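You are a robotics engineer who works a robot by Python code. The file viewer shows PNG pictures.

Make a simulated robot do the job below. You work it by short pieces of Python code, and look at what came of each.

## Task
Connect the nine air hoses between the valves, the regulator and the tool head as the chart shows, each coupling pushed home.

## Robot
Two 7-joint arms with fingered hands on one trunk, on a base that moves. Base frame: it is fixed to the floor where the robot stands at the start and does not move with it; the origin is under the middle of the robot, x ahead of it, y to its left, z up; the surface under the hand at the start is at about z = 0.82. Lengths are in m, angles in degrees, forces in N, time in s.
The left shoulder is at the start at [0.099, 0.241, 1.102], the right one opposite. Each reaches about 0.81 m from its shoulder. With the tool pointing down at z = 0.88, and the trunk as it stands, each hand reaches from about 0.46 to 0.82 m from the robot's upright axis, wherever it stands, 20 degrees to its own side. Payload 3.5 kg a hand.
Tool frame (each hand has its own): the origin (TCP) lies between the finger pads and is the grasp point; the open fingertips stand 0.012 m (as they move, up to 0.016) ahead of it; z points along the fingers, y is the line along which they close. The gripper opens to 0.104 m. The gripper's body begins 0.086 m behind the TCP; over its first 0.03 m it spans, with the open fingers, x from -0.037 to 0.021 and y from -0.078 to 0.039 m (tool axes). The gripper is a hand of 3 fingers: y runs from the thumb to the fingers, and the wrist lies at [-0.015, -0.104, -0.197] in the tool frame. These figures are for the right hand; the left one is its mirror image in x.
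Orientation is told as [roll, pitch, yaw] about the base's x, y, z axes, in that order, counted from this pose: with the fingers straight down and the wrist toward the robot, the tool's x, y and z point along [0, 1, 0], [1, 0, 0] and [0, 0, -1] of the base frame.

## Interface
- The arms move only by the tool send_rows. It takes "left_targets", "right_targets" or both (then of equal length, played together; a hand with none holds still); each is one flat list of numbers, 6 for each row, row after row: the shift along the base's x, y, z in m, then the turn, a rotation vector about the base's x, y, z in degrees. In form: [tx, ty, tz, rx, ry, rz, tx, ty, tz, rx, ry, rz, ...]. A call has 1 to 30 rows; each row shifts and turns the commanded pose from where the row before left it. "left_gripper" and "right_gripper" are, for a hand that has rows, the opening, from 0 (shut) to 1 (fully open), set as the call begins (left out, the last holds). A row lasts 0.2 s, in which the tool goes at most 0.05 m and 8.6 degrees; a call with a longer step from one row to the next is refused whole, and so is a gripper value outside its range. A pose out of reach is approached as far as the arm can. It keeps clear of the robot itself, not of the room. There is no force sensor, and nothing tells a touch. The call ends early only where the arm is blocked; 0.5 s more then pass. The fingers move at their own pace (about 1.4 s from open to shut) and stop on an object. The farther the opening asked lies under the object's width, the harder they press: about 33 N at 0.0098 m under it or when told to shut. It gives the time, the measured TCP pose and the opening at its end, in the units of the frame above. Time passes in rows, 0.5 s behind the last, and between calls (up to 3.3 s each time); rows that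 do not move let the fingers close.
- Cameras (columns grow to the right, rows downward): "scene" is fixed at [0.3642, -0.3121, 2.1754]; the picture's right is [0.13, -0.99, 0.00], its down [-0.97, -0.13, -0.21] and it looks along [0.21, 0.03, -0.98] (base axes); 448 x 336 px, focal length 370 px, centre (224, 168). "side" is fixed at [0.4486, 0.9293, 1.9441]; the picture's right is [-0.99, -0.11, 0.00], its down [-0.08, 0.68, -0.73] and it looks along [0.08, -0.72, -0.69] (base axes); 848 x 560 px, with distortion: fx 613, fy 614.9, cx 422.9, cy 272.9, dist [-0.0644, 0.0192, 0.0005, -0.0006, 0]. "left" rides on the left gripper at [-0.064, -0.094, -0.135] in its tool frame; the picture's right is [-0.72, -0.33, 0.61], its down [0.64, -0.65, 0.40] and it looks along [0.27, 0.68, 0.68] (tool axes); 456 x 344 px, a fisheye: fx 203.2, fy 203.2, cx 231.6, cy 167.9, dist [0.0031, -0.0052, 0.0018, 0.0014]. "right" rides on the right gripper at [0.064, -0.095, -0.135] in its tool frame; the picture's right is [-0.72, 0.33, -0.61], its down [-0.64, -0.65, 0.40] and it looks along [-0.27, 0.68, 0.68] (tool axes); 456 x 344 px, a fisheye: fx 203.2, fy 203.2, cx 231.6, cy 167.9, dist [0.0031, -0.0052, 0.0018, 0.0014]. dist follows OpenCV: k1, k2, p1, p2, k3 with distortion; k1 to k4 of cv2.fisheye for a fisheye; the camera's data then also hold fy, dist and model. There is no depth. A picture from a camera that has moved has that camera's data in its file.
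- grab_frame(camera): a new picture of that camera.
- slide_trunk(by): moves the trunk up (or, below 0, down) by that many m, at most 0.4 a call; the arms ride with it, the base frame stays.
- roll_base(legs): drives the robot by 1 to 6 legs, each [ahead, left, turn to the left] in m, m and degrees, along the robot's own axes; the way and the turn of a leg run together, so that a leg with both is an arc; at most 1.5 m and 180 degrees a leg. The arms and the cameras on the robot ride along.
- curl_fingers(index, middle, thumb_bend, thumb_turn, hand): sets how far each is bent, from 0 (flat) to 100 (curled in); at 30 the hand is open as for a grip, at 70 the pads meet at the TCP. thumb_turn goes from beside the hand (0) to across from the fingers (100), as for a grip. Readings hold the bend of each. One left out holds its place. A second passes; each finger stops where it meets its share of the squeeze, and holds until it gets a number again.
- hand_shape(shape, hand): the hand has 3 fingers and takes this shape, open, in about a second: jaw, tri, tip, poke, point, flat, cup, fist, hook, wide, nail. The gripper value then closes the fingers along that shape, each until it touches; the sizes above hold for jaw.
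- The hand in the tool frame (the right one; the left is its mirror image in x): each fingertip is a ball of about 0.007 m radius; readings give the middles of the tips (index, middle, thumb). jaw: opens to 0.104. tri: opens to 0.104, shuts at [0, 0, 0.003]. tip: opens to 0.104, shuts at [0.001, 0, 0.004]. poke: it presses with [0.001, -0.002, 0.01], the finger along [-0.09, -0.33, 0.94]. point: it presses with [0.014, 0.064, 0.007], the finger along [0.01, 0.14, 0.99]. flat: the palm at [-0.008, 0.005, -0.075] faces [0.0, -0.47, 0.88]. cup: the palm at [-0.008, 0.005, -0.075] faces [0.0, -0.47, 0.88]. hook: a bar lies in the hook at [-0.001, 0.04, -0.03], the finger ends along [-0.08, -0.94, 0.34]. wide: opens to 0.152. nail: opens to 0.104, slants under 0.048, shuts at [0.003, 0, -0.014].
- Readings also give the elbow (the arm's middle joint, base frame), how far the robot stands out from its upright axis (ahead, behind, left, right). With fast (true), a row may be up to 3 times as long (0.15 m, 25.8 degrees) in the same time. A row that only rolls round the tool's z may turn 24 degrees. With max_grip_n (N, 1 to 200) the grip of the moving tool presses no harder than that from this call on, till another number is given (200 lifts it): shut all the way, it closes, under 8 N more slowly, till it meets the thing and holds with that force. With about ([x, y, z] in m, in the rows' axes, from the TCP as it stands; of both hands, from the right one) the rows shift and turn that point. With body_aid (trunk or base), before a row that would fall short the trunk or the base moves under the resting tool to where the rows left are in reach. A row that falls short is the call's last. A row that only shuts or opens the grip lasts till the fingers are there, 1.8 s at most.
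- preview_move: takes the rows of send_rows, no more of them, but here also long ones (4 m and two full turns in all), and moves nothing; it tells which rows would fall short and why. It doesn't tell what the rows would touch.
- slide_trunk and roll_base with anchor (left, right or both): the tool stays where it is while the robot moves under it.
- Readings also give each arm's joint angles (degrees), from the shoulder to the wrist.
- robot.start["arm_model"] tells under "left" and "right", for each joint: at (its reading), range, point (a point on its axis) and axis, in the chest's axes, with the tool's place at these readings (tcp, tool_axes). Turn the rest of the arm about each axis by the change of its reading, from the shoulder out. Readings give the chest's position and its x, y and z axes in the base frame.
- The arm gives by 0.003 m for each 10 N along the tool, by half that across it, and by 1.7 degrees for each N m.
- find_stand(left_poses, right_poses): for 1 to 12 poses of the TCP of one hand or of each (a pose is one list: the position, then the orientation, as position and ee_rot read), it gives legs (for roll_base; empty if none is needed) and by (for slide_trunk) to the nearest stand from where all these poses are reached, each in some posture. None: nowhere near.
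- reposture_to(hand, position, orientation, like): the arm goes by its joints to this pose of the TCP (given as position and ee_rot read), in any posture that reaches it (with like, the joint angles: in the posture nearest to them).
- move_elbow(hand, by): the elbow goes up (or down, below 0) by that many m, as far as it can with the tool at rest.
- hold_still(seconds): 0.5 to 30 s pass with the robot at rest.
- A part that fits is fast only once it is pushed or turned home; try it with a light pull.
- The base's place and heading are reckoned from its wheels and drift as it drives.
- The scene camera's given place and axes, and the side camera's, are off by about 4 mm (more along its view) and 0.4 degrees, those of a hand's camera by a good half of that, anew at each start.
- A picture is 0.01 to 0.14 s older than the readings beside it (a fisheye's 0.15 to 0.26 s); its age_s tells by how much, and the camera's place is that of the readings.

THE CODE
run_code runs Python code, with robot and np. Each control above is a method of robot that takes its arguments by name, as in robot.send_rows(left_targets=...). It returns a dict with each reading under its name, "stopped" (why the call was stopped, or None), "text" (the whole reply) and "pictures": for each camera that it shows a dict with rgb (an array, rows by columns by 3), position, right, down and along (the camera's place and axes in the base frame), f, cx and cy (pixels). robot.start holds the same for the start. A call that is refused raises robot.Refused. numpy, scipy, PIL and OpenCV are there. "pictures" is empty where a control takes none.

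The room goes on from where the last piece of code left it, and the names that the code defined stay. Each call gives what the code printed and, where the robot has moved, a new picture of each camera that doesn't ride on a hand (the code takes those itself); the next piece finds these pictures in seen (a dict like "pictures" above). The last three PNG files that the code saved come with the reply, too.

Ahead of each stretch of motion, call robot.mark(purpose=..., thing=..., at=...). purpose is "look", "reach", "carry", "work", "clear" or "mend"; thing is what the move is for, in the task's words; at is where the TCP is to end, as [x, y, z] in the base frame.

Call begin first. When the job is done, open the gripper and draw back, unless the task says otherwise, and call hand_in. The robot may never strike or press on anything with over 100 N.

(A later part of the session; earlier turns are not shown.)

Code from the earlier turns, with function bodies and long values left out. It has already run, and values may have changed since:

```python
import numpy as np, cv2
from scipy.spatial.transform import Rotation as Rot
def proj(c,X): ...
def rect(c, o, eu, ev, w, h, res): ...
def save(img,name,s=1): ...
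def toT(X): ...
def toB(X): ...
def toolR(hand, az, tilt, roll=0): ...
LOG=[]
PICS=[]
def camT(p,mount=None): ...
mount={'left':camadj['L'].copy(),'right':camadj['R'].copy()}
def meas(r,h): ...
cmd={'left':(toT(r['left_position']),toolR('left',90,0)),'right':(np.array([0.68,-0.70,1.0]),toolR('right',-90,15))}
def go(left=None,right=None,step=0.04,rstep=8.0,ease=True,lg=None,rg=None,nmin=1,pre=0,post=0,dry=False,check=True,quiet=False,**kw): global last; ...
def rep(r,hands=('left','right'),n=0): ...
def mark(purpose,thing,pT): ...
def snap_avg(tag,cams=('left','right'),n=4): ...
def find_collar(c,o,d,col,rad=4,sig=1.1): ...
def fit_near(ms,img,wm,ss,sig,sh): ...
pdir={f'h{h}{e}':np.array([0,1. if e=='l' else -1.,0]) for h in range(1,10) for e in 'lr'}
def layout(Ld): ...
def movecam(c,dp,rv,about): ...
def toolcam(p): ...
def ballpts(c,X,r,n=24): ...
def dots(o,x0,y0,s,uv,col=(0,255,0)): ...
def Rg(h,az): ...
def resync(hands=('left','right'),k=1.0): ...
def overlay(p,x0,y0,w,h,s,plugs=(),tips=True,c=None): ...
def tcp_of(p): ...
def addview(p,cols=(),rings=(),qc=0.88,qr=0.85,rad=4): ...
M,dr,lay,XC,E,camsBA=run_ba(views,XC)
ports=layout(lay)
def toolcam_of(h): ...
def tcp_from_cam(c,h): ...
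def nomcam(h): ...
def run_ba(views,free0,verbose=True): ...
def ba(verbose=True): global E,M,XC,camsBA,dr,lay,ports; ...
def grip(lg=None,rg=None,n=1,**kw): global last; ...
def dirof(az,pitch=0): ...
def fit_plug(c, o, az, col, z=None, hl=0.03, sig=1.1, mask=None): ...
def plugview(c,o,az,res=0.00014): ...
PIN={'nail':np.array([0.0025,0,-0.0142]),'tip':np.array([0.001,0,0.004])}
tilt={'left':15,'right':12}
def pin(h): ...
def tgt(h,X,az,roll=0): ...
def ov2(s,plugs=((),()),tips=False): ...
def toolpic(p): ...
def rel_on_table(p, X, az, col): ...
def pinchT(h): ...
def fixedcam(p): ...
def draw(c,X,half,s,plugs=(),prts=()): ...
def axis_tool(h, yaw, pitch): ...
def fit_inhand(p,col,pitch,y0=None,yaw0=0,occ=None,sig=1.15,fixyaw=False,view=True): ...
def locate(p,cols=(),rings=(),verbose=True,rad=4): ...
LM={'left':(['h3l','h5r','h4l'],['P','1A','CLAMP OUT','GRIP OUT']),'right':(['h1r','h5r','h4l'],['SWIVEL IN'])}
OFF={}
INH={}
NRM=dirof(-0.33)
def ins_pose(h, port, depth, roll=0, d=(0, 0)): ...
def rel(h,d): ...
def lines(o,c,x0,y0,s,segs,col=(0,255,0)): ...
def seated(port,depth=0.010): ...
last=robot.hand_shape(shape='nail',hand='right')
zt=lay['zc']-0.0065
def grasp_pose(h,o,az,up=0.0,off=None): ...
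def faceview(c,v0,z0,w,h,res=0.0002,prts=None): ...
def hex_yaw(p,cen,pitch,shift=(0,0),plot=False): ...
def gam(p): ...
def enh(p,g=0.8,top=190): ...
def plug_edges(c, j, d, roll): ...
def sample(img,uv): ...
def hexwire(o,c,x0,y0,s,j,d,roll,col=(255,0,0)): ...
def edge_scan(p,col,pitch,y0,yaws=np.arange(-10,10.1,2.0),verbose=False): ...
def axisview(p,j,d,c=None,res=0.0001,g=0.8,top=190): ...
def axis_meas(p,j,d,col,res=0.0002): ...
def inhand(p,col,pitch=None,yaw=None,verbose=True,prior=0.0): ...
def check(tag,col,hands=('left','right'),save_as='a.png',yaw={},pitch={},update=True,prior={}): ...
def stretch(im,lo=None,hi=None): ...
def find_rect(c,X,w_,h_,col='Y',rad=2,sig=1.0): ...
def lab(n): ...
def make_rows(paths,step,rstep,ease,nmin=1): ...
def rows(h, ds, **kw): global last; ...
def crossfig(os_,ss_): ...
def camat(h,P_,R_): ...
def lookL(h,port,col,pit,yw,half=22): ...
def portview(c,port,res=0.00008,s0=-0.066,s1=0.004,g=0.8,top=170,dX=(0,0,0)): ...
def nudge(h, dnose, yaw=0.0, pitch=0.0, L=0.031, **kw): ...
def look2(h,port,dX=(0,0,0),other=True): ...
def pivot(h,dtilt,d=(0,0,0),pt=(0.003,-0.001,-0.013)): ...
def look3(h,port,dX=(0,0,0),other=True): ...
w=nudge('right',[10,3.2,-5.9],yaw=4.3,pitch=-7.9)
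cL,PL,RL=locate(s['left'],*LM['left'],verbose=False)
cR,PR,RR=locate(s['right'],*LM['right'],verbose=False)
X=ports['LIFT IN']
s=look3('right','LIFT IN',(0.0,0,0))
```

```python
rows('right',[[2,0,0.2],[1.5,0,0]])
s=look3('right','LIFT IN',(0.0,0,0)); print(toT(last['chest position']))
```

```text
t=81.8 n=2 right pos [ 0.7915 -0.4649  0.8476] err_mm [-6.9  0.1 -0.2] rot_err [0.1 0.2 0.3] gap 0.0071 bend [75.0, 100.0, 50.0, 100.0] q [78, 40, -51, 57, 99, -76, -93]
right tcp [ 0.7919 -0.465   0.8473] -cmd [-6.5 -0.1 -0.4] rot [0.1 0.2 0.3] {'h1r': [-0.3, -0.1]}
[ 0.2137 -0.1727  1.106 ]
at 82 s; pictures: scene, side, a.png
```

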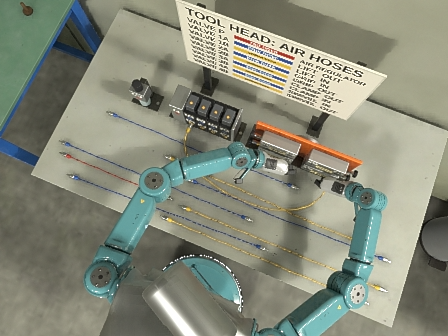

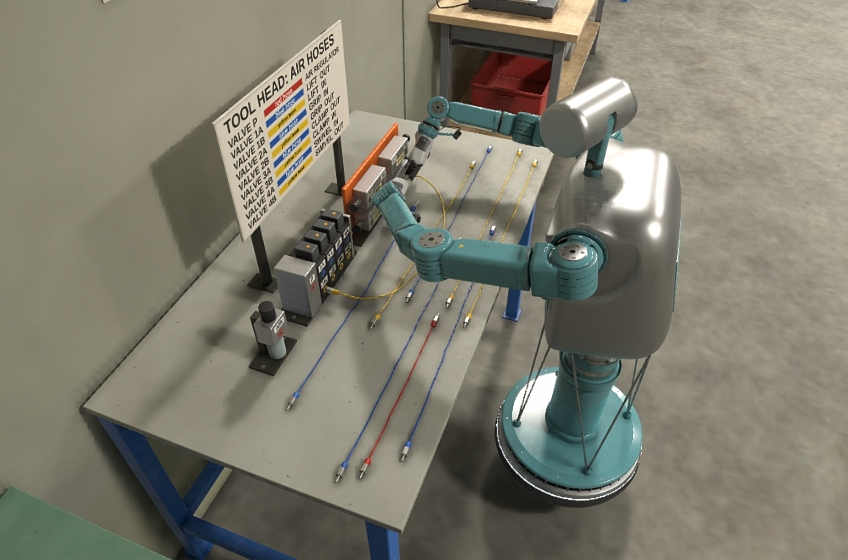

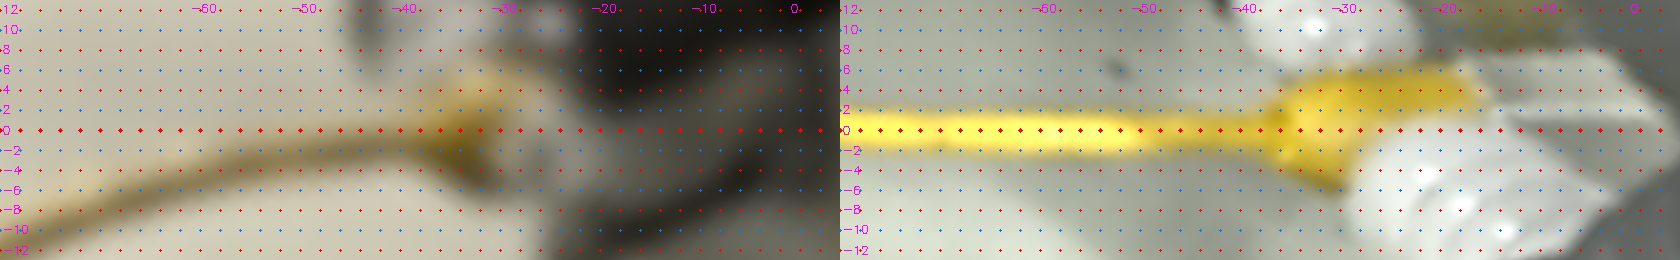

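```python
rows('right',[[1.5,0,0],[1.5,0,0]],max_grip_n=26)
s=look3('right','LIFT IN',(0.0,0,0)); print(toT(last['chest position']))
cL,PL,RL=locate(s['left'],*LM['left'],verbose=False); cR,PR,RR=locate(s['right'],*LM['right'],verbose=False); X=ports['LIFT IN']
save(np.hstack([draw(enh(cL,0.8,170),X-0.012*NRM,24,15,[seated('LIFT IN',0.0095)],[X]),draw(enh(cR),X-0.02*NRM,60,6,[seated('LIFT IN',0.0114)],[X])]),'b.png')
```

```text
t=82.4 n=2 right pos [ 0.7952 -0.4643  0.8483] err_mm [-6.2  0.7  0.5] rot_err [-0.   0.3  0.3] gap 0.007 bend [75.0, 100.0, 50.0, 100.0] q [79, 39, -52, 55, 99, -76, -93]
right tcp [ 0.795  -0.4648  0.847 ] -cmd [-6.4  0.2 -0.7] rot [-0.1  0.3  0.3] {'h1r': [0.0, 0.3]}
[ 0.2138 -0.1728  1.1059]
at 82 s; pictures: scene, side, a.png, b.png
```

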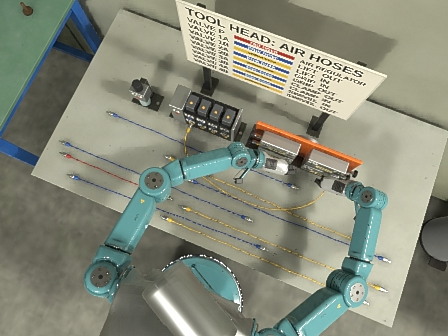

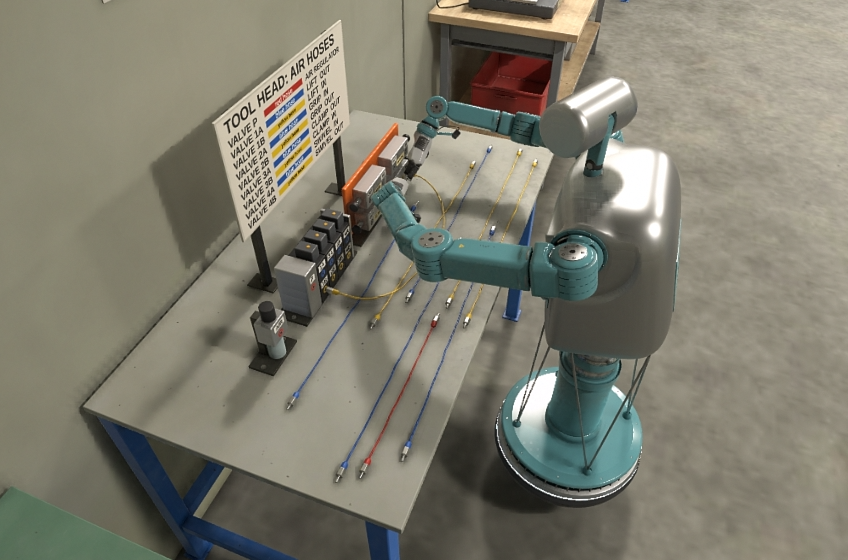

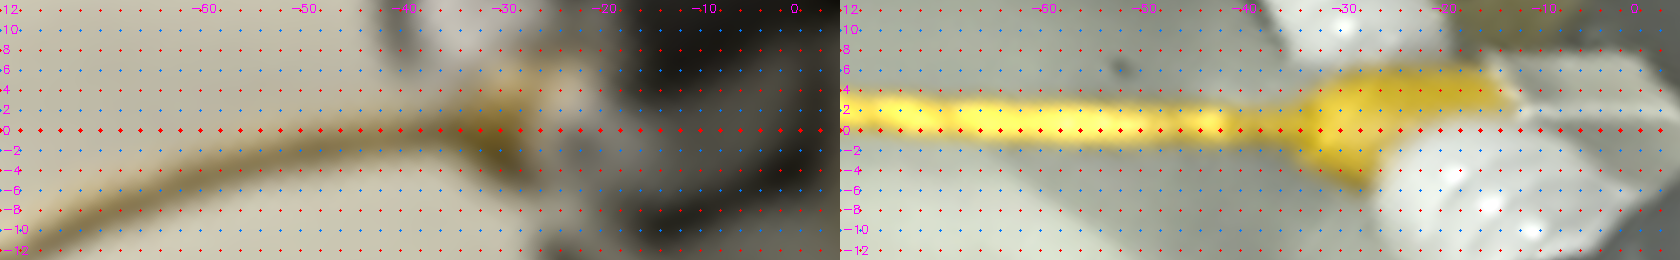

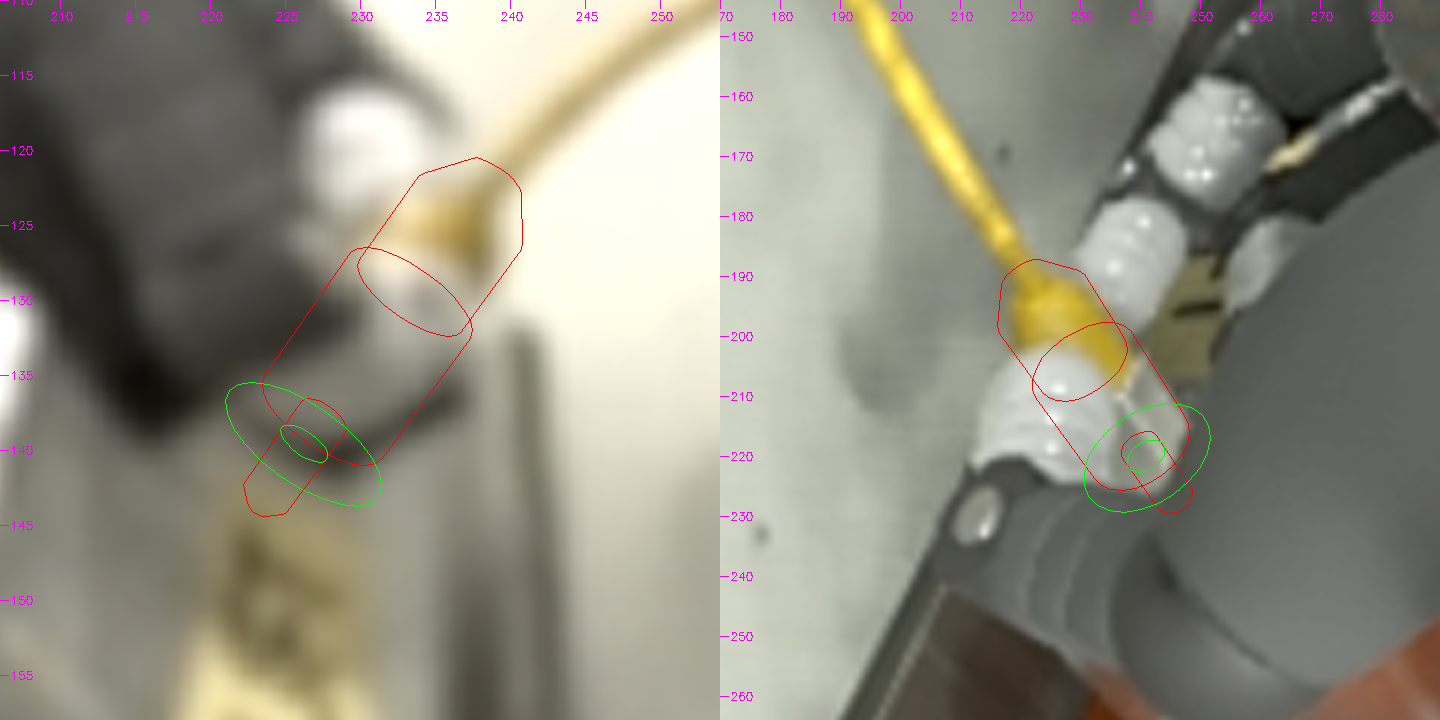

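```python
rows('right',[[1.5,0,0],[1.5,0,0]])
s=look3('right','LIFT IN',(0.0,0,0)); print(toT(last['chest position']))
```

```text
t=83.2 n=2 right pos [ 0.7953 -0.4643  0.8481] err_mm [-9.1  0.7  0.3] rot_err [-0.   0.3  0.4] gap 0.0071 bend [75.0, 100.0, 50.0, 100.0] q [79, 39, -52, 55, 99, -76, -94]
right tcp [ 0.7952 -0.4647  0.847 ] -cmd [-9.2  0.2 -0.8] rot [-0.   0.3  0.4] {'h1r': [0.1, 0.3]}
[ 0.2133 -0.1728  1.106 ]
at 83 s; pictures: scene, side, a.png
```

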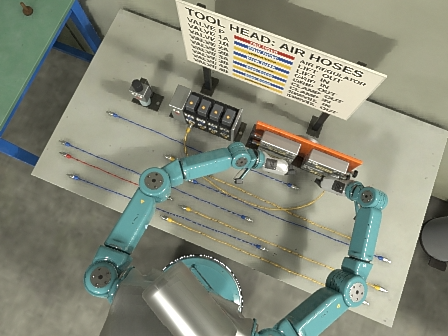

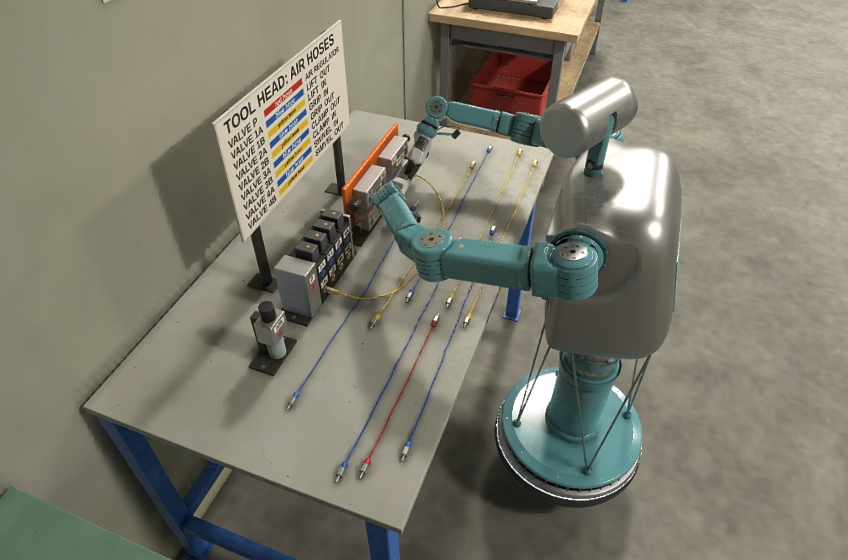

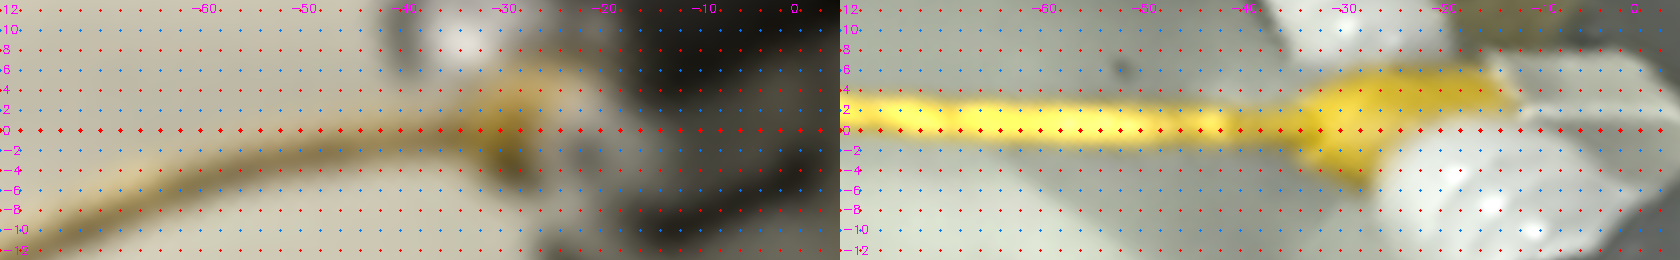

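```python
rows('right',[[-5,0,0],[-5,0,0],[-3,0,0]])
s=look3('right','LIFT IN',(0.0,0,0)); print(toT(last['chest position']))
```

```text
t=84.3 n=3 right pos [ 0.7928 -0.4656  0.8467] err_mm [ 1.4 -0.7 -1.1] rot_err [ 0.1 -0.1 -0.3] gap 0.0058 bend [74.0, 100.0, 50.0, 100.0] q [77, 41, -51, 58, 99, -75, -92]
right tcp [ 0.7934 -0.4659  0.8461] -cmd [ 2.  -0.9 -1.6] rot [ 0.1 -0.1 -0.3] {'h1r': [0.2, 0.0]}
[ 0.2158 -0.1718  1.1057]
at 84 s; pictures: scene, side, a.png
```

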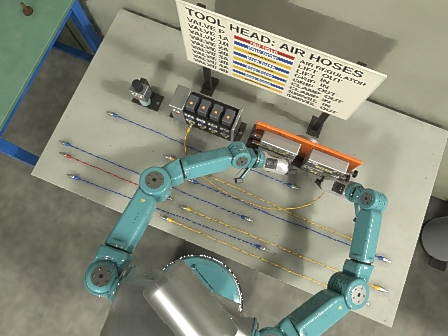

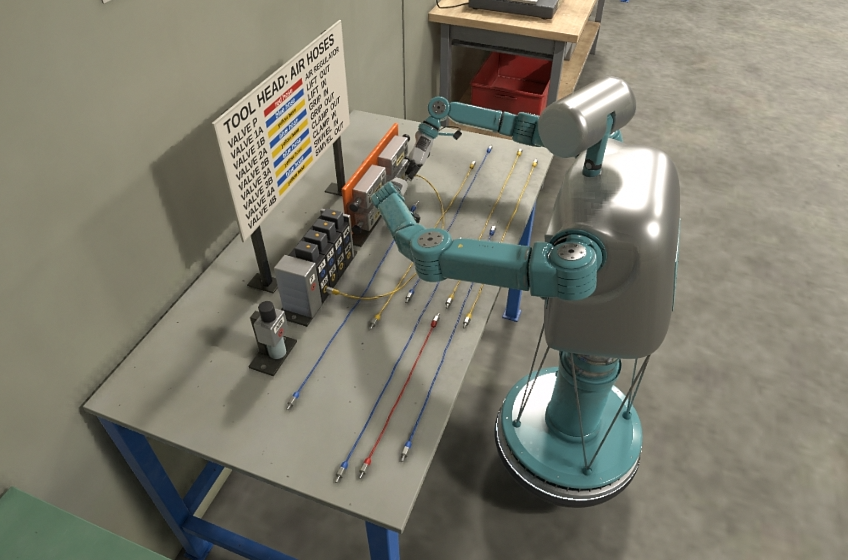

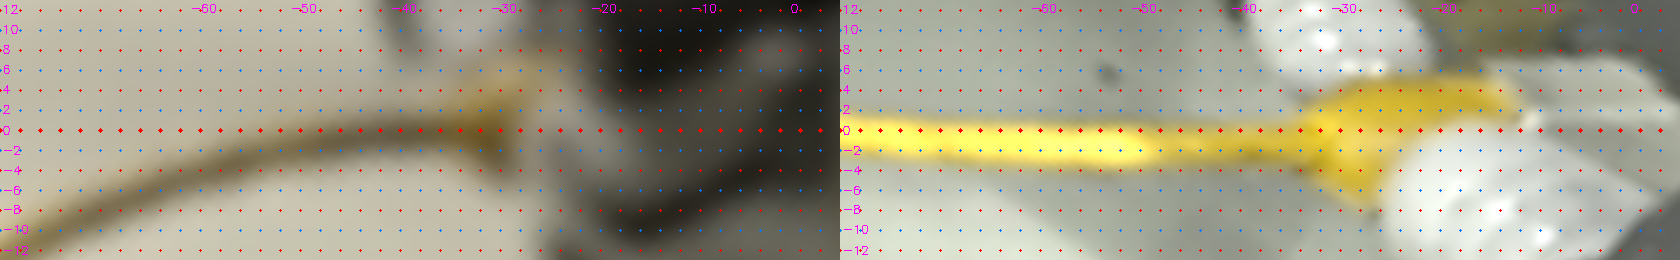

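```python
print({n:ports[n] for n in('P','AIR','1A','1B')})
for k,p in enumerate(PICS[:33]):
    if p['name']=='side': print(k,p['tag'])
def handview(p,c,h,x0=0.003,res=0.0003):
    P_,R_=meas(p['read'],h); x0=x0*(1 if h=='right' else -1)
    im=rect(enh(c,0.7,200),P_+R_@[x0,-0.09,-0.14],R_[:,1],R_[:,2],0.18,0.17,res)
    for y in np.arange(-0.08,0.09,0.01):
        for z in np.arange(-0.13,0.03,0.01): cv2.circle(im,(int((y+0.09)/res),int((z+0.14)/res)),1,(255,0,0),-1)
        cv2.putText(im,'%d'%round(y*1000),(int((y+0.09)/res)-10,12),0,0.35,(255,0,255),1)
    for z in np.arange(-0.13,0.03,0.01): cv2.putText(im,'%d'%round(z*1000),(2,int((z+0.14)/res)+4),0,0.35,(255,0,255),1)
    print(h,R_.T@(c['position']-P_)); return im
ims=[handview(PICS[28],fixedcam(PICS[28]),'left'),handview(PICS[28],fixedcam(PICS[28]),'right')]
p=PICS[-1]; ims.append(handview(p,camT(p,mount['right']),'right'))
save(np.hstack(ims),'a.png')
```

```text
{'P': array([0.812 , 0.1277, 0.9127]), 'AIR': array([0.8129, 0.2816, 0.9127]), '1A': array([0.8118, 0.0782, 0.9127]), '1B': array([0.8118, 0.0782, 0.8587])}
15 lift h2
20 nail
23 nail
28 nail
31 standoff 1
left [ 1.2005 -0.5949 -0.8233]
right [ 1.4899 -0.3668 -1.4277]
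right [ 0.0633 -0.0934 -0.1316]
at 84 s; pictures: a.png
```

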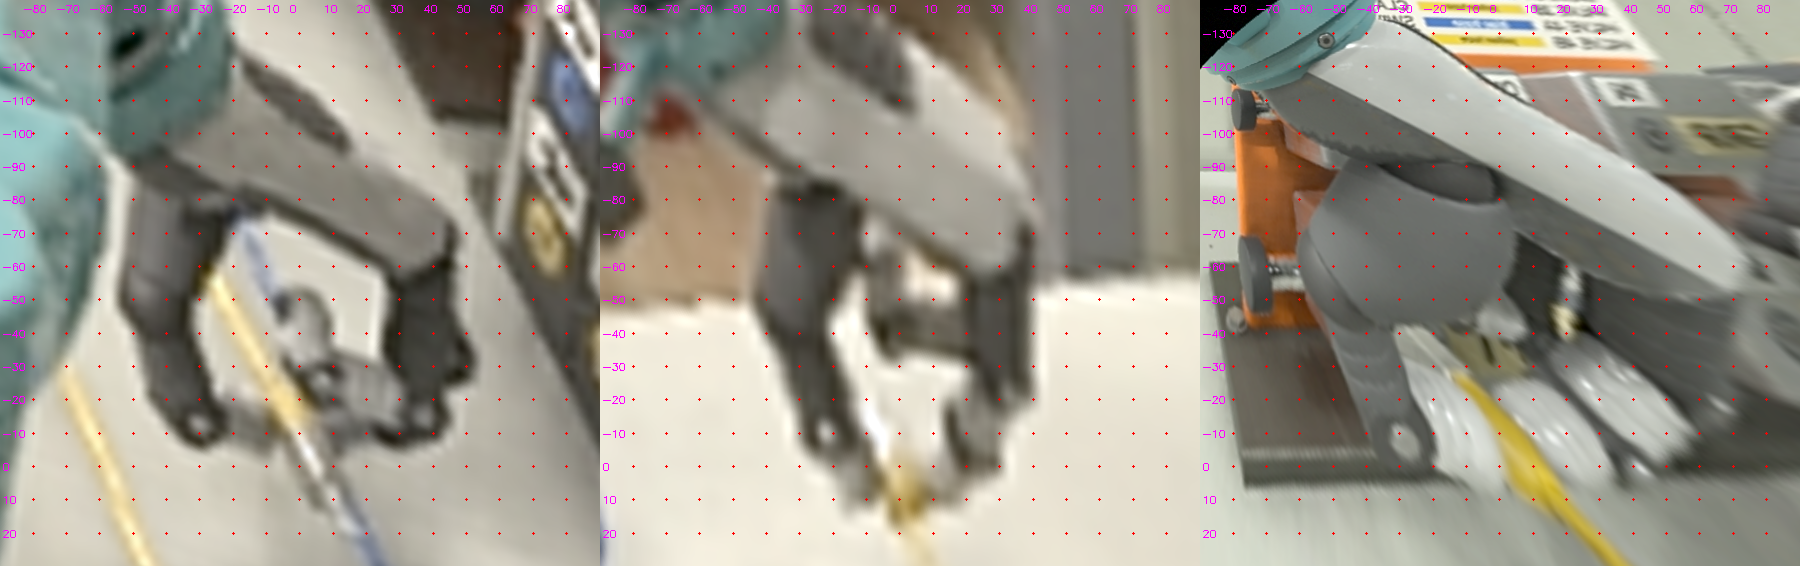

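```python
print(PIN,zt,XC['h1r'],pdir['h1r'],XC['h1l'])
tilt['left']=tilt['right']=20
PN=np.array([0.0035,-0.0012,-0.0127])
def pn(h): return PN*[1 if h=='right' else -1,1,1]
def at(h,X,az=0,roll=0,tl=None):
    R_=toolR(h,az,tilt[h] if tl is None else tl,roll); return (np.asarray(X,float)-R_@pn(h),R_)
def azof(n): return float(np.degrees(np.arctan2(pdir[n][1],pdir[n][0])))
def pv(h,wps):
    # preview a chain of long rows from the commanded pose
    p,R_=cmd[h]; rows_=[]
    for q,Q in wps:
        rows_+=list(toB(q-p))+list(toB(np.degrees(Rot.from_matrix(Q@R_.T).as_rotvec()))); p,R_=q,Q
    return robot.preview_move(**{h+'_targets':[float(x) for x in rows_]})['text']
L1=(cmd['left'][0]+[-0.035,0.03,0.05],toolR('left',0,20,10))
L2=at('left',ports['1B']+[-0.0275,0,0.03])
print(pv('left',[L1,L2,at('left',ports['1B']+[-0.0275,0,0]),at('left',[0.74,0.08,0.9]),at('left',[0.666,0.095,0.87],90),at('left',[0.666,0.095,0.826],90),at('left',[0.70,0.06,0.88],45,-10),at('left',ports['2B']+[-0.045,0,0],0,-22),at('left',ports['2B']+[-0.015,0,0],0,-22)]))
R1=(cmd['right'][0]+[-0.03,0,0.04],cmd['right'][1])
R2=grasp_pose('right',XC['h1r'],azof('h1r'),up=0.03)
print(pv('right',[R1,R2,grasp_pose('right',XC['h1r'],azof('h1r')),at('right',[0.73,-0.28,0.88],-45),at('right',ports['CLAMP OUT']+[-0.045,0,0]),at('right',ports['CLAMP OUT']+[-0.015,0,0])]))
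```

```text
{'nail': array([ 0.0025,  0.    , -0.0142]), 'tip': array([0.001, 0.   , 0.004])} 0.8191876372518572 [ 0.738  -0.345   0.8257] [ 0. -1.  0.] [0.7413 0.3685 0.8257]
every row is in reach
left fingertips at the last pose, as now bent (base frame): [[0.775, -0.185, 0.853], [0.776, -0.176, 0.895], [0.784, -0.149, 0.87]]
every row is in reach
right fingertips at the last pose, as now bent (base frame): [[0.721, -0.387, 0.858], [0.712, -0.399, 0.905], [0.714, -0.408, 0.86]]
at 84 s; pictures: scene, side
```

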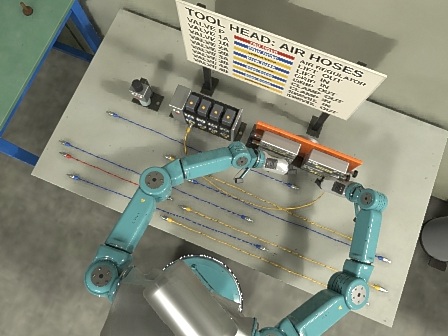

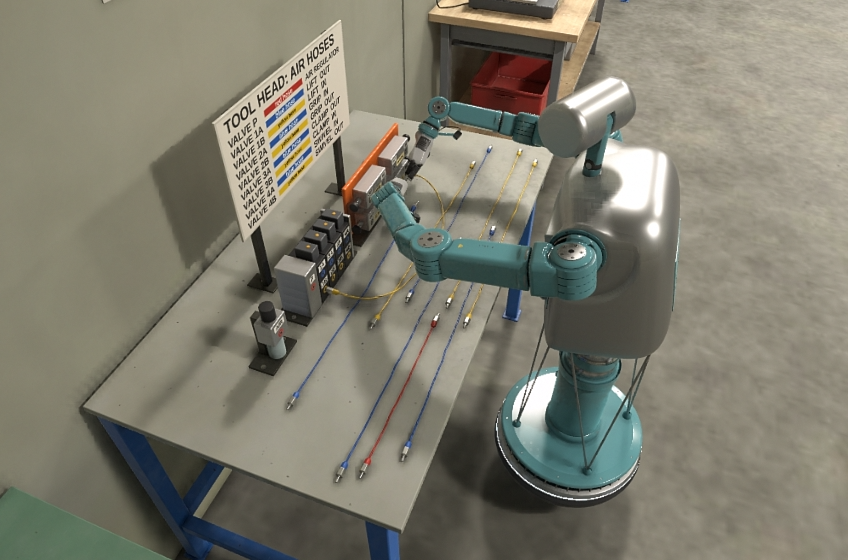

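```python
mark('clear','yellow hose plug at LIFT IN',cmd['right'][0]+[-0.03,0,0.04])
rows('right',[[3.3,0,0],[0,0,0]],right_gripper=0.25,max_grip_n=200)
OFF['left']=np.array([-0.0015,0,0.0027]); OFF['right']=np.array([-0.001,-0.0005,-0.0005])
R1=(np.array([0.762,-0.462,0.888]),toolR('right',-5,20)); R1b=(np.array([0.732,-0.39,0.885]),toolR('right',-60,20))
R2=grasp_pose('right',XC['h1r'],-90,up=0.03)
L2=at('left',ports['1B']+[-0.0275,0.001,0.028]); L2=(L2[0]-OFF['left'],L2[1])
L1b=(np.array([0.765,0.03,0.90]),L2[1])
mark('reach','blue hose plug and yellow plug at VALVE 1B',R2[0])
go(left=[L1,L1b,L2],right=[R1,R1b,R2],step=0.045)
s=snap_avg('hover',('left','right'),n=6)
cL,PL,RL=locate(s['left'],['h3l','h4l'],['P','1A','2B','2A']); cR,PR,RR=locate(s['right'],[],['LIFT OUT','CLAMP IN','SWIVEL OUT','GRIP IN','CLAMP OUT'])
o,az,q=fit_plug(cR,XC['h1r'],-90,'B'); print(o,az,q)
save(np.hstack([enh(s['left'])['rgb'],enh(s['right'])['rgb']]),'b.png',2)
save(np.hstack([portview(cL,'1B',s0=-0.08,res=0.0001)[0],plugview(enh(cR),o,az)[:260]]),'a.png')
```

```text
t=85.2 n=2 right pos [ 0.7929 -0.4656  0.8485] err_mm [-1.8 -0.6  0.7] rot_err [-0.  -0.2 -0.2] gap 0.0177 bend [73.0, 100.0, 50.0, 100.0] q [78, 40, -51, 57, 99, -76, -92]
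t=88.6 n=14 left pos [0.792  0.0757 0.874 ] err_mm [-1.4 -2.3  0.8] rot_err [0.2 0.  0.1] gap 0.0259 bend [71.0, 93.0, 50.0, 100.0] q [100, 44, -93, 66, 123, -57, -86]
t=88.6 n=14 right pos [ 0.7371 -0.3549  0.8422] err_mm [-0.9 -0.6 -1. ] rot_err [-0.2 -0.1 -0.3] gap 0.026 bend [71.0, 93.0, 50.0, 100.0] q [75, 28, -66, 100, 25, -98, 49]
left tcp [0.7911 0.0762 0.8728] -cmd [-2.3 -1.7 -0.4] rot [ 0.2 -0.   0.1] {'h3l': [0.3, -0.1], 'h4l': [0.4, -0.3]}
right tcp [ 0.7364 -0.3555  0.8416] -cmd [-1.5 -1.3 -1.6] rot [-0.2 -0.1 -0.3] {'CLAMP IN': [-0.1, 0.3], 'CLAMP OUT': [-0.0, -0.0]}
[ 0.7382 -0.3438  0.8257] -88.54035168610378 0.9588791005895133
at 89 s; pictures: scene, side, b.png, a.png
```

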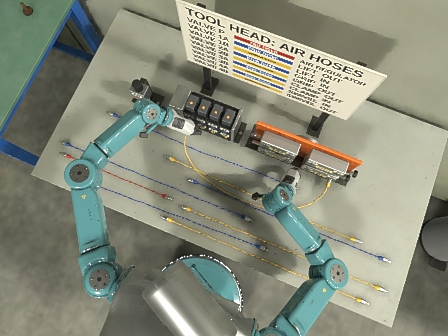

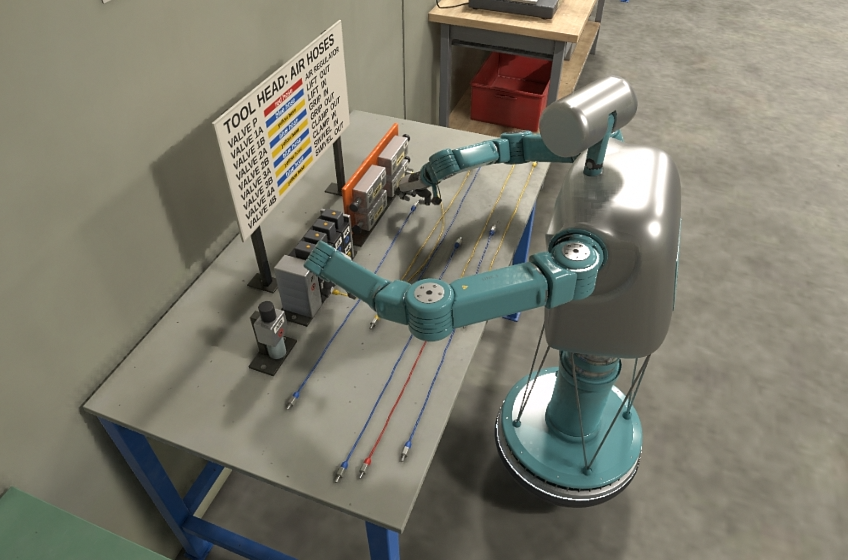

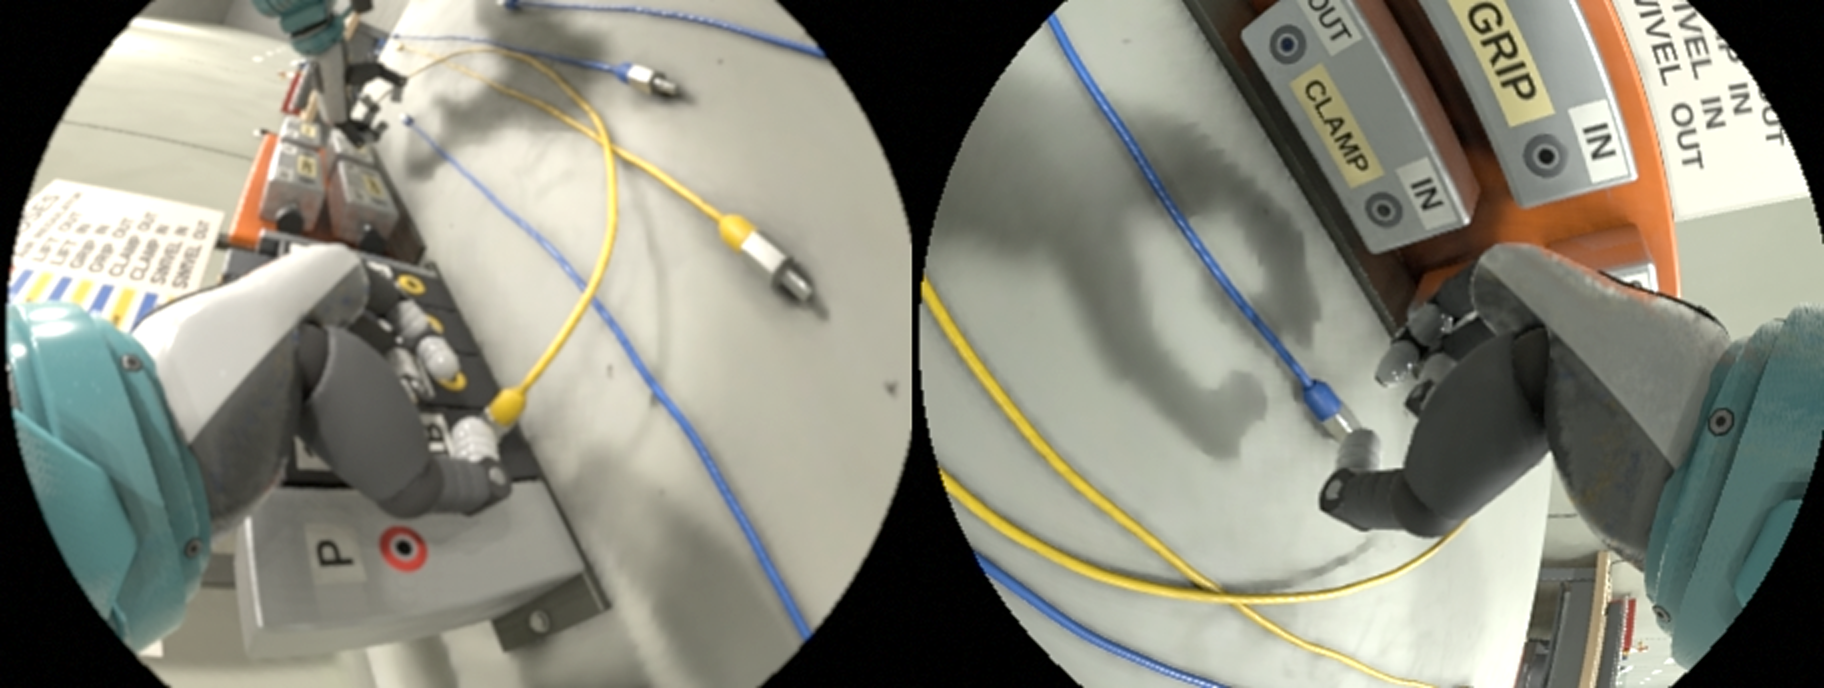

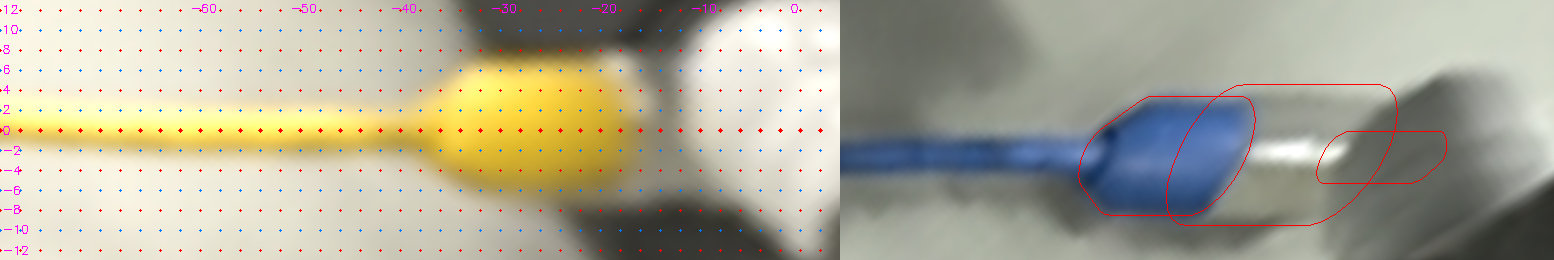

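```python
OFF['left']=np.array([-0.002,-0.0015,0.0005]); OFF['right']=np.array([-0.0012,-0.001,-0.0012])
wl=at('left',ports['1B']+[-0.0265,0.0005,0.0005]); wl=(wl[0]-OFF['left'],wl[1])
wr=grasp_pose('right',o,az,up=-0.0005,off=OFF['right'])
mark('reach','blue hose plug and yellow plug at VALVE 1B',wr[0])
go(left=[wl],right=[wr],nmin=4)
grip(0,0,max_grip_n=6)
s=snap_avg('closed',('left','right'),n=6)
cL,PL,RL=locate(s['left'],['h3l','h4l'],['P','1A','2B','2A']); cR,PR,RR=locate(s['right'],[],['LIFT OUT','CLAMP IN','SWIVEL OUT','GRIP IN','CLAMP OUT'])
j,d=inhand(s['right'],'B'); print(j,d)
save(np.hstack([portview(cL,'1B',s0=-0.08,res=0.0001)[0],axisview(s['right'],j,d)[:260]]),'a.png')
```

```text
t=89.7 n=4 left pos [0.7936 0.0797 0.8508] err_mm [-1.3  0.7  2.9] rot_err [ 0.1 -0.1  0.1] gap 0.0259 bend [71.0, 93.0, 50.0, 100.0] q [99, 44, -96, 64, 126, -54, -89]
t=89.7 n=4 right pos [ 0.7388 -0.3538  0.8163] err_mm [-0.9 -1.8  2.4] rot_err [-0.1 -0.3 -0.4] gap 0.0262 bend [71.0, 93.0, 50.0, 100.0] q [73, 29, -68, 98, 23, -94, 50]
t=91.5 n=0 left pos [0.7936 0.0793 0.8505] err_mm [-1.3  0.3  2.6] rot_err [ 0.   0.1 -0.1] gap 0.0076 bend [74.0, 97.0, 50.0, 100.0] q [99, 44, -96, 65, 125, -54, -89]
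t=91.5 n=0 right pos [ 0.7388 -0.3535  0.816 ] err_mm [-0.9 -1.5  2.1] rot_err [ 0.  -0.3 -0.3] gap 0.0092 bend [75.0, 97.0, 50.0, 100.0] q [73, 29, -68, 98, 23, -94, 50]
   tips [[-0.0021, 0.0095, -0.0127], [0.0088, -0.0033, -0.0537], [-0.0028, -0.014, -0.0159]]
   tips [[0.0038, 0.01, -0.0132], [-0.0075, -0.0042, -0.0545], [0.003, -0.0132, -0.016]]
left tcp [0.7926 0.0784 0.8487] -cmd [-2.3 -0.5  0.8] rot [0.1 0.  0. ] {'h3l': [-0.3, 0.1], 'h4l': [0.1, 0.1], 'P': [0.3, -0.2]}
right tcp [ 0.7394 -0.3534  0.814 ] -cmd [-0.2 -1.4  0.1] rot [-0.  -0.3 -0.3] {'CLAMP IN': [-0.3, 0.1]}
   right off [-0.8  0.   1.9] y0 -1.5 | hose t 0.1 0.0 sil -8.0 (0.19) | yaw hose -0.5 long 0.5 -> 0.2 q 0.94
[-0.003  -0.0015 -0.0106] [-0.9397  0.004   0.342 ]
at 91 s; pictures: scene, side, a.png
```

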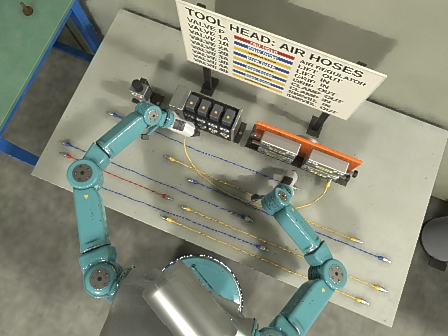

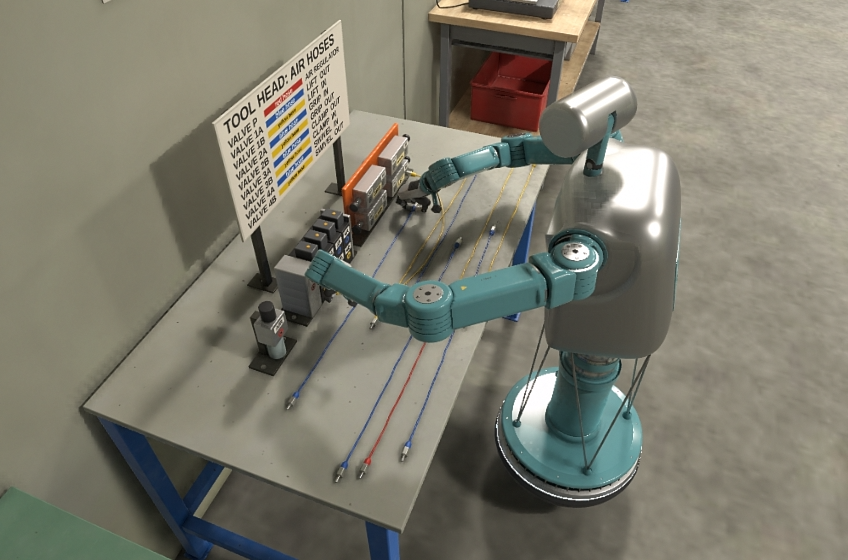

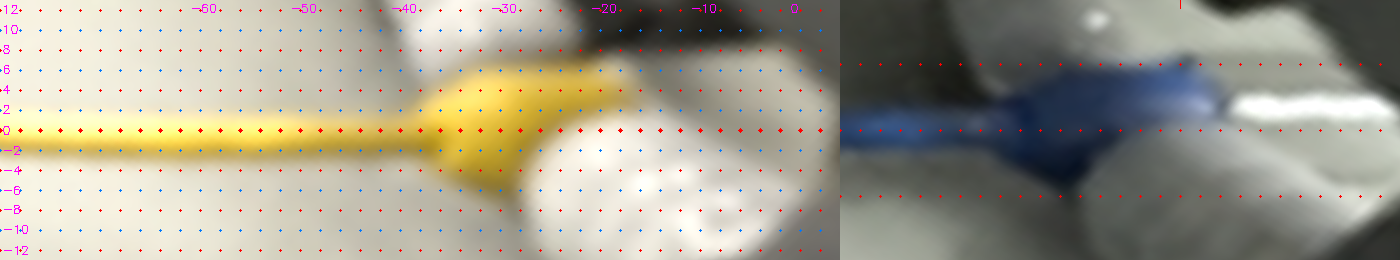

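```python
mark('work','push yellow hose plug home in VALVE 1B',cmd['left'][0]+[0.005,0,0])
rows('left',[[2,0,0],[3,0,0],[3,0,0],[2.5,0,0]],max_grip_n=26)
LM['left']=(['h3l','h4l'],['P','1A','2B','2A'])
s=look3('left','1B',other=False)
def side_depth(port,col,n=16,show=None):
    p=snap_avg('side',('side',),n=n)['side']; cD=fixedcam(p); j,d=seated(port,0.0135); o=find_collar(cD,j,d,col,rad=3)
    ds=np.arange(0.0,0.018,0.0002); e=[np.linalg.norm(proj(cD,seated(port,x)[0]-0.007*NRM)-o[0]) for x in ds]; print(port,'side depth %.1f res %.2f q %.2f'%(ds[np.argmin(e)]*1000,min(e),o[1]))
    return draw(enh(cD,0.8,220),ports[port]-0.02*NRM,20,10,[seated(port,0.0135)],[ports[port]])
```

```text
t=92.7 n=4 left pos [0.7978 0.0763 0.849 ] err_mm [-7.6 -2.6  1.1] rot_err [ 0.3  0.3 -0.4] gap 0.007 bend [75.0, 100.0, 50.0, 100.0] q [98, 42, -95, 61, 126, -56, -91]
left tcp [0.7976 0.0764 0.8483] -cmd [-7.8 -2.6  0.4] rot [ 0.3  0.2 -0.4] {'h3l': [0.1, 0.1], 'h4l': [0.1, -0.0]}
at 93 s; pictures: scene, side, a.png
```

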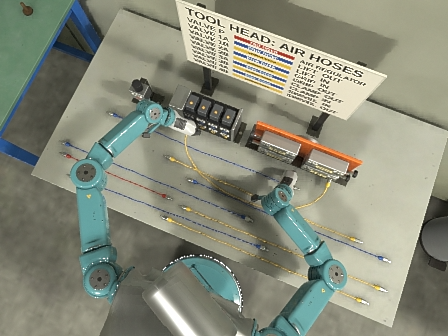

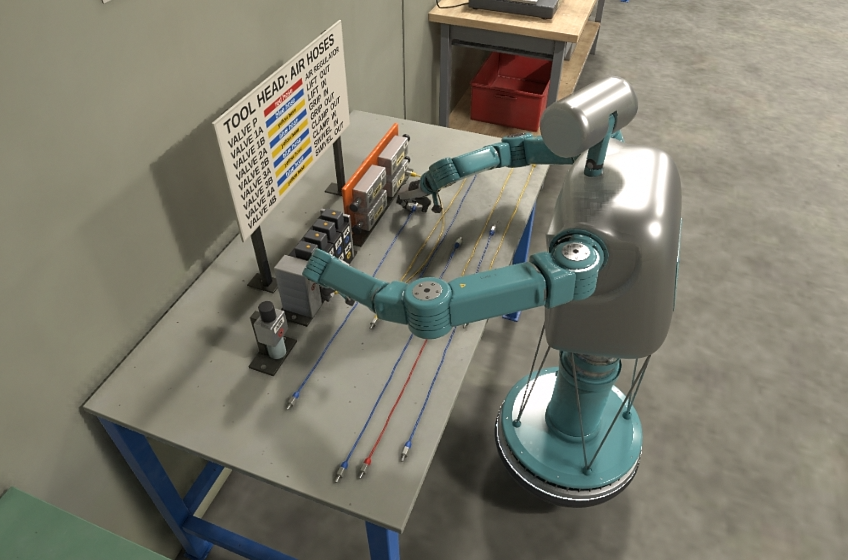

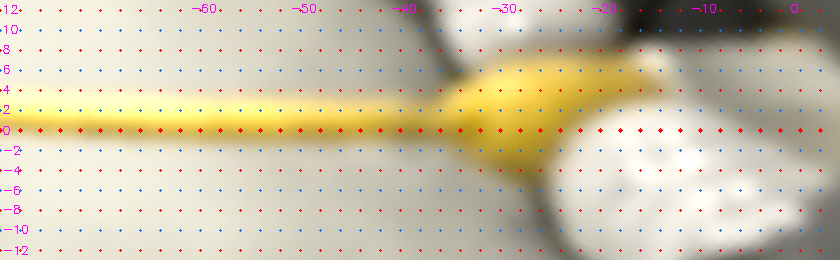

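```python
rows('left',[[2,1.2,0]])
s=snap_avg('chk',('left',),n=6); a=portview(locate(s['left'],*LM['left'])[0],'1B',s0=-0.08,res=0.0001)[0]
rows('left',[[-5,0,0],[-4,0,0],[-3,0,0]])
s=snap_avg('chk',('left',),n=6); b=portview(locate(s['left'],*LM['left'])[0],'1B',s0=-0.08,res=0.0001)[0]
save(np.hstack([a,b]),'a.png')
```

```text
t=93.1 n=1 left pos [0.798  0.0767 0.8491] err_mm [-9.4 -3.5  1.2] rot_err [ 0.2  0.4 -0.5] gap 0.0071 bend [75.0, 100.0, 50.0, 100.0] q [98, 41, -95, 61, 126, -56, -91]
left tcp [0.7978 0.0766 0.8484] -cmd [-9.6 -3.6  0.4] rot [ 0.3  0.3 -0.5] {'h3l': [0.0, -0.1], 'h4l': [0.2, 0.1]}
t=93.9 n=3 left pos [0.7956 0.0792 0.8494] err_mm [ 0.2 -1.   1.5] rot_err [ 0.3 -0.2  0. ] gap 0.0058 bend [74.0, 100.0, 50.0, 100.0] q [98, 43, -95, 64, 125, -55, -90]
left tcp [0.7963 0.0785 0.8484] -cmd [ 0.9 -1.7  0.4] rot [ 0.3 -0.2  0.1] {'h3l': [-0.7, 0.4], 'h4l': [-0.0, -0.0]}
at 94 s; pictures: scene, side, a.png
```

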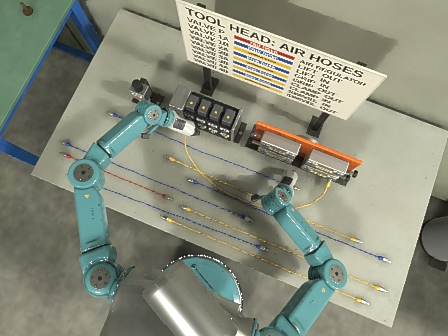

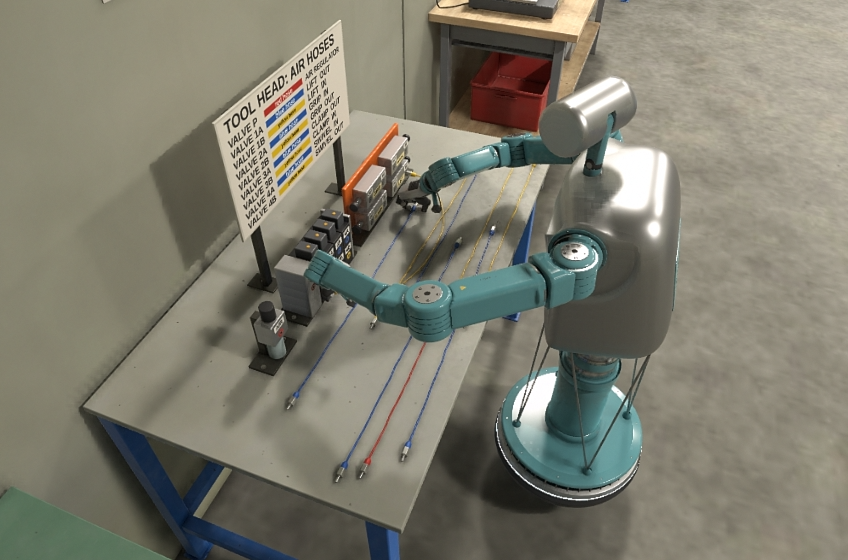

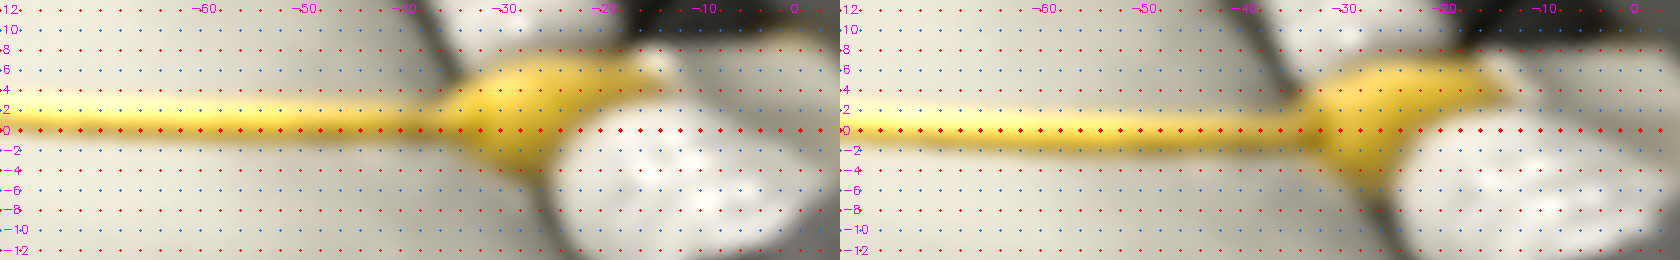

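```python
INH['right']=(j,d)
mark('clear','yellow hose plug at VALVE 1B',cmd['left'][0]+[-0.025,0,0.04])
a=dict(left_targets=[float(x) for x in np.hstack([toB(np.array([[2.3,0,0],[0,0,0],[-2,0,5]])*0.001),np.zeros((3,3))]).ravel()],left_gripper=0.25,
       right_targets=[float(x) for x in np.hstack([toB(np.array([[0,0,6],[0,0,8],[0,0,8]])*0.001),np.zeros((3,3))]).ravel()],max_grip_n=8)
def rows2(dl,dr,**kw):
    global last
    a={}
    for h,ds in(('left',dl),('right',dr)):
        if ds is None: continue
        ds=np.array(ds,float)*0.001; a[h+'_targets']=[float(v) for v in np.hstack([toB(ds),np.zeros_like(ds)]).ravel()]; n=len(ds)
    last=robot.send_rows(**a,**kw)
    for h,ds in(('left',dl),('right',dr)):
        if ds is not None: cmd[h]=(cmd[h][0]+np.sum(ds,0)*0.001,cmd[h][1])
    LOG.append((dict(cmd),{k:v for k,v in last.items() if k!='pictures'})); rep(last,[h for h,ds in(('left',dl),('right',dr)) if ds is not None],n)
    if last['stopped']: print('STOPPED',last['stopped'])
    return last
rows2([[2.3,0,0],[0,0,0],[-2,0,6]],[[0,0,6],[0,0,8],[0,0,8]],left_gripper=0.25,max_grip_n=8)
OFF['right']=np.array([-0.001,-0.0005,-0.0005])
wr=ins_pose('right','CLAMP OUT',-0.006)
Lh=grasp_pose('left',XC['h3l'],azof('h3l'),up=0.03)
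mark('carry','blue hose plug to CLAMP OUT',wr[0])
go(left=[(cmd['left'][0]+[-0.025,0.004,0.035],toolR('left',5,20)),(np.array([0.70,0.105,0.885]),toolR('left',55,20)),Lh],
   right=[at('right',[0.73,-0.295,0.868],-55),at('right',[0.745,-0.222,0.862],-12),wr],max_grip_n=10)
s=snap_avg('standoff',('left','right'),n=8)
HR=['CLAMP IN','GRIP IN','LIFT OUT','SWIVEL OUT','SWIVEL IN','GRIP OUT']
cL,PL,RL=locate(s['left'],['h4l','h6r'],['P','1A','2B','2A','3B','4B','3A','4A']); cR,PR,RR=locate(s['right'],['h4l','h5r'],HR)
save(np.hstack([enh(s['left'])['rgb'],enh(s['right'])['rgb']]),'b.png',2)
j,d=inhand(s['right'],'B'); g=(PR+RR@j,RR@d); print(j,d,'nose-port',((g[0]+0.031*g[1]-ports['CLAMP OUT'])*1000).round(1))
save(np.hstack([portview(cR,'CLAMP OUT',s0=-0.08,res=0.0001)[0],portview(cL,'CLAMP OUT',s0=-0.08,res=0.0001)[0]]),'a.png')
```

```text
t=95.0 n=3 left pos [0.7949 0.0809 0.8566] err_mm [-0.8  0.8  2.7] rot_err [ 0.3 -0.1  0. ] gap 0.0275 bend [71.0, 96.0, 50.0, 100.0] q [99, 44, -94, 64, 125, -56, -89]
t=95.0 n=3 right pos [ 0.7384 -0.3535  0.8359] err_mm [-1.3 -1.5  0. ] rot_err [-0.2 -0.1 -0.3] gap 0.0083 bend [74.0, 99.0, 50.0, 100.0] q [75, 29, -67, 100, 25, -96, 48]
t=98.4 n=14 left pos [0.664  0.1044 0.8449] err_mm [-1.8  0.3  1.7] rot_err [0.2 0.1 0.1] gap 0.0267 bend [71.0, 93.0, 50.0, 100.0] q [109, 53, -111, 122, 42, -80, 71]
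t=98.4 n=14 right pos [ 0.7732 -0.2064  0.8482] err_mm [-1.7 -0.9  1.4] rot_err [-0.  -0.1 -0.1] gap 0.007 bend [75.0, 100.0, 50.0, 100.0] q [82, 21, -67, 74, 80, -59, -52]
left tcp [0.6631 0.1033 0.8423] -cmd [-2.8 -0.9 -0.9] rot [0.3 0.2 0.3] {'h4l': [0.0, -0.9], 'h6r': [0.6, -0.0], '1A': [0.3, 0.2], '2B': [0.2, 0.2], '2A': [0.2, 0.2], '3B': [0.1, 0.1], '4B': [-0.1, 0.1], '3A': [-0.0, 0.1]}
right tcp [ 0.7732 -0.2065  0.847 ] -cmd [-1.7 -1.   0.1] rot [-0.  -0.1 -0.1] {'h4l': [-0.0, 0.2], 'CLAMP IN': [-0.6, -0.8]}
   right off [-0.2  0.   2.8] y0 -2.2 | hose t 0.2 0.5 sil -8.0 (0.57) | yaw hose 3.0 long 0.7 -> 0.9 q 0.95
[-0.0024 -0.0021 -0.0097] [-0.9396  0.0149  0.342 ] nose-port [-7.  -0.8 -0.4]
at 98 s; pictures: scene, side, b.png, a.png
```

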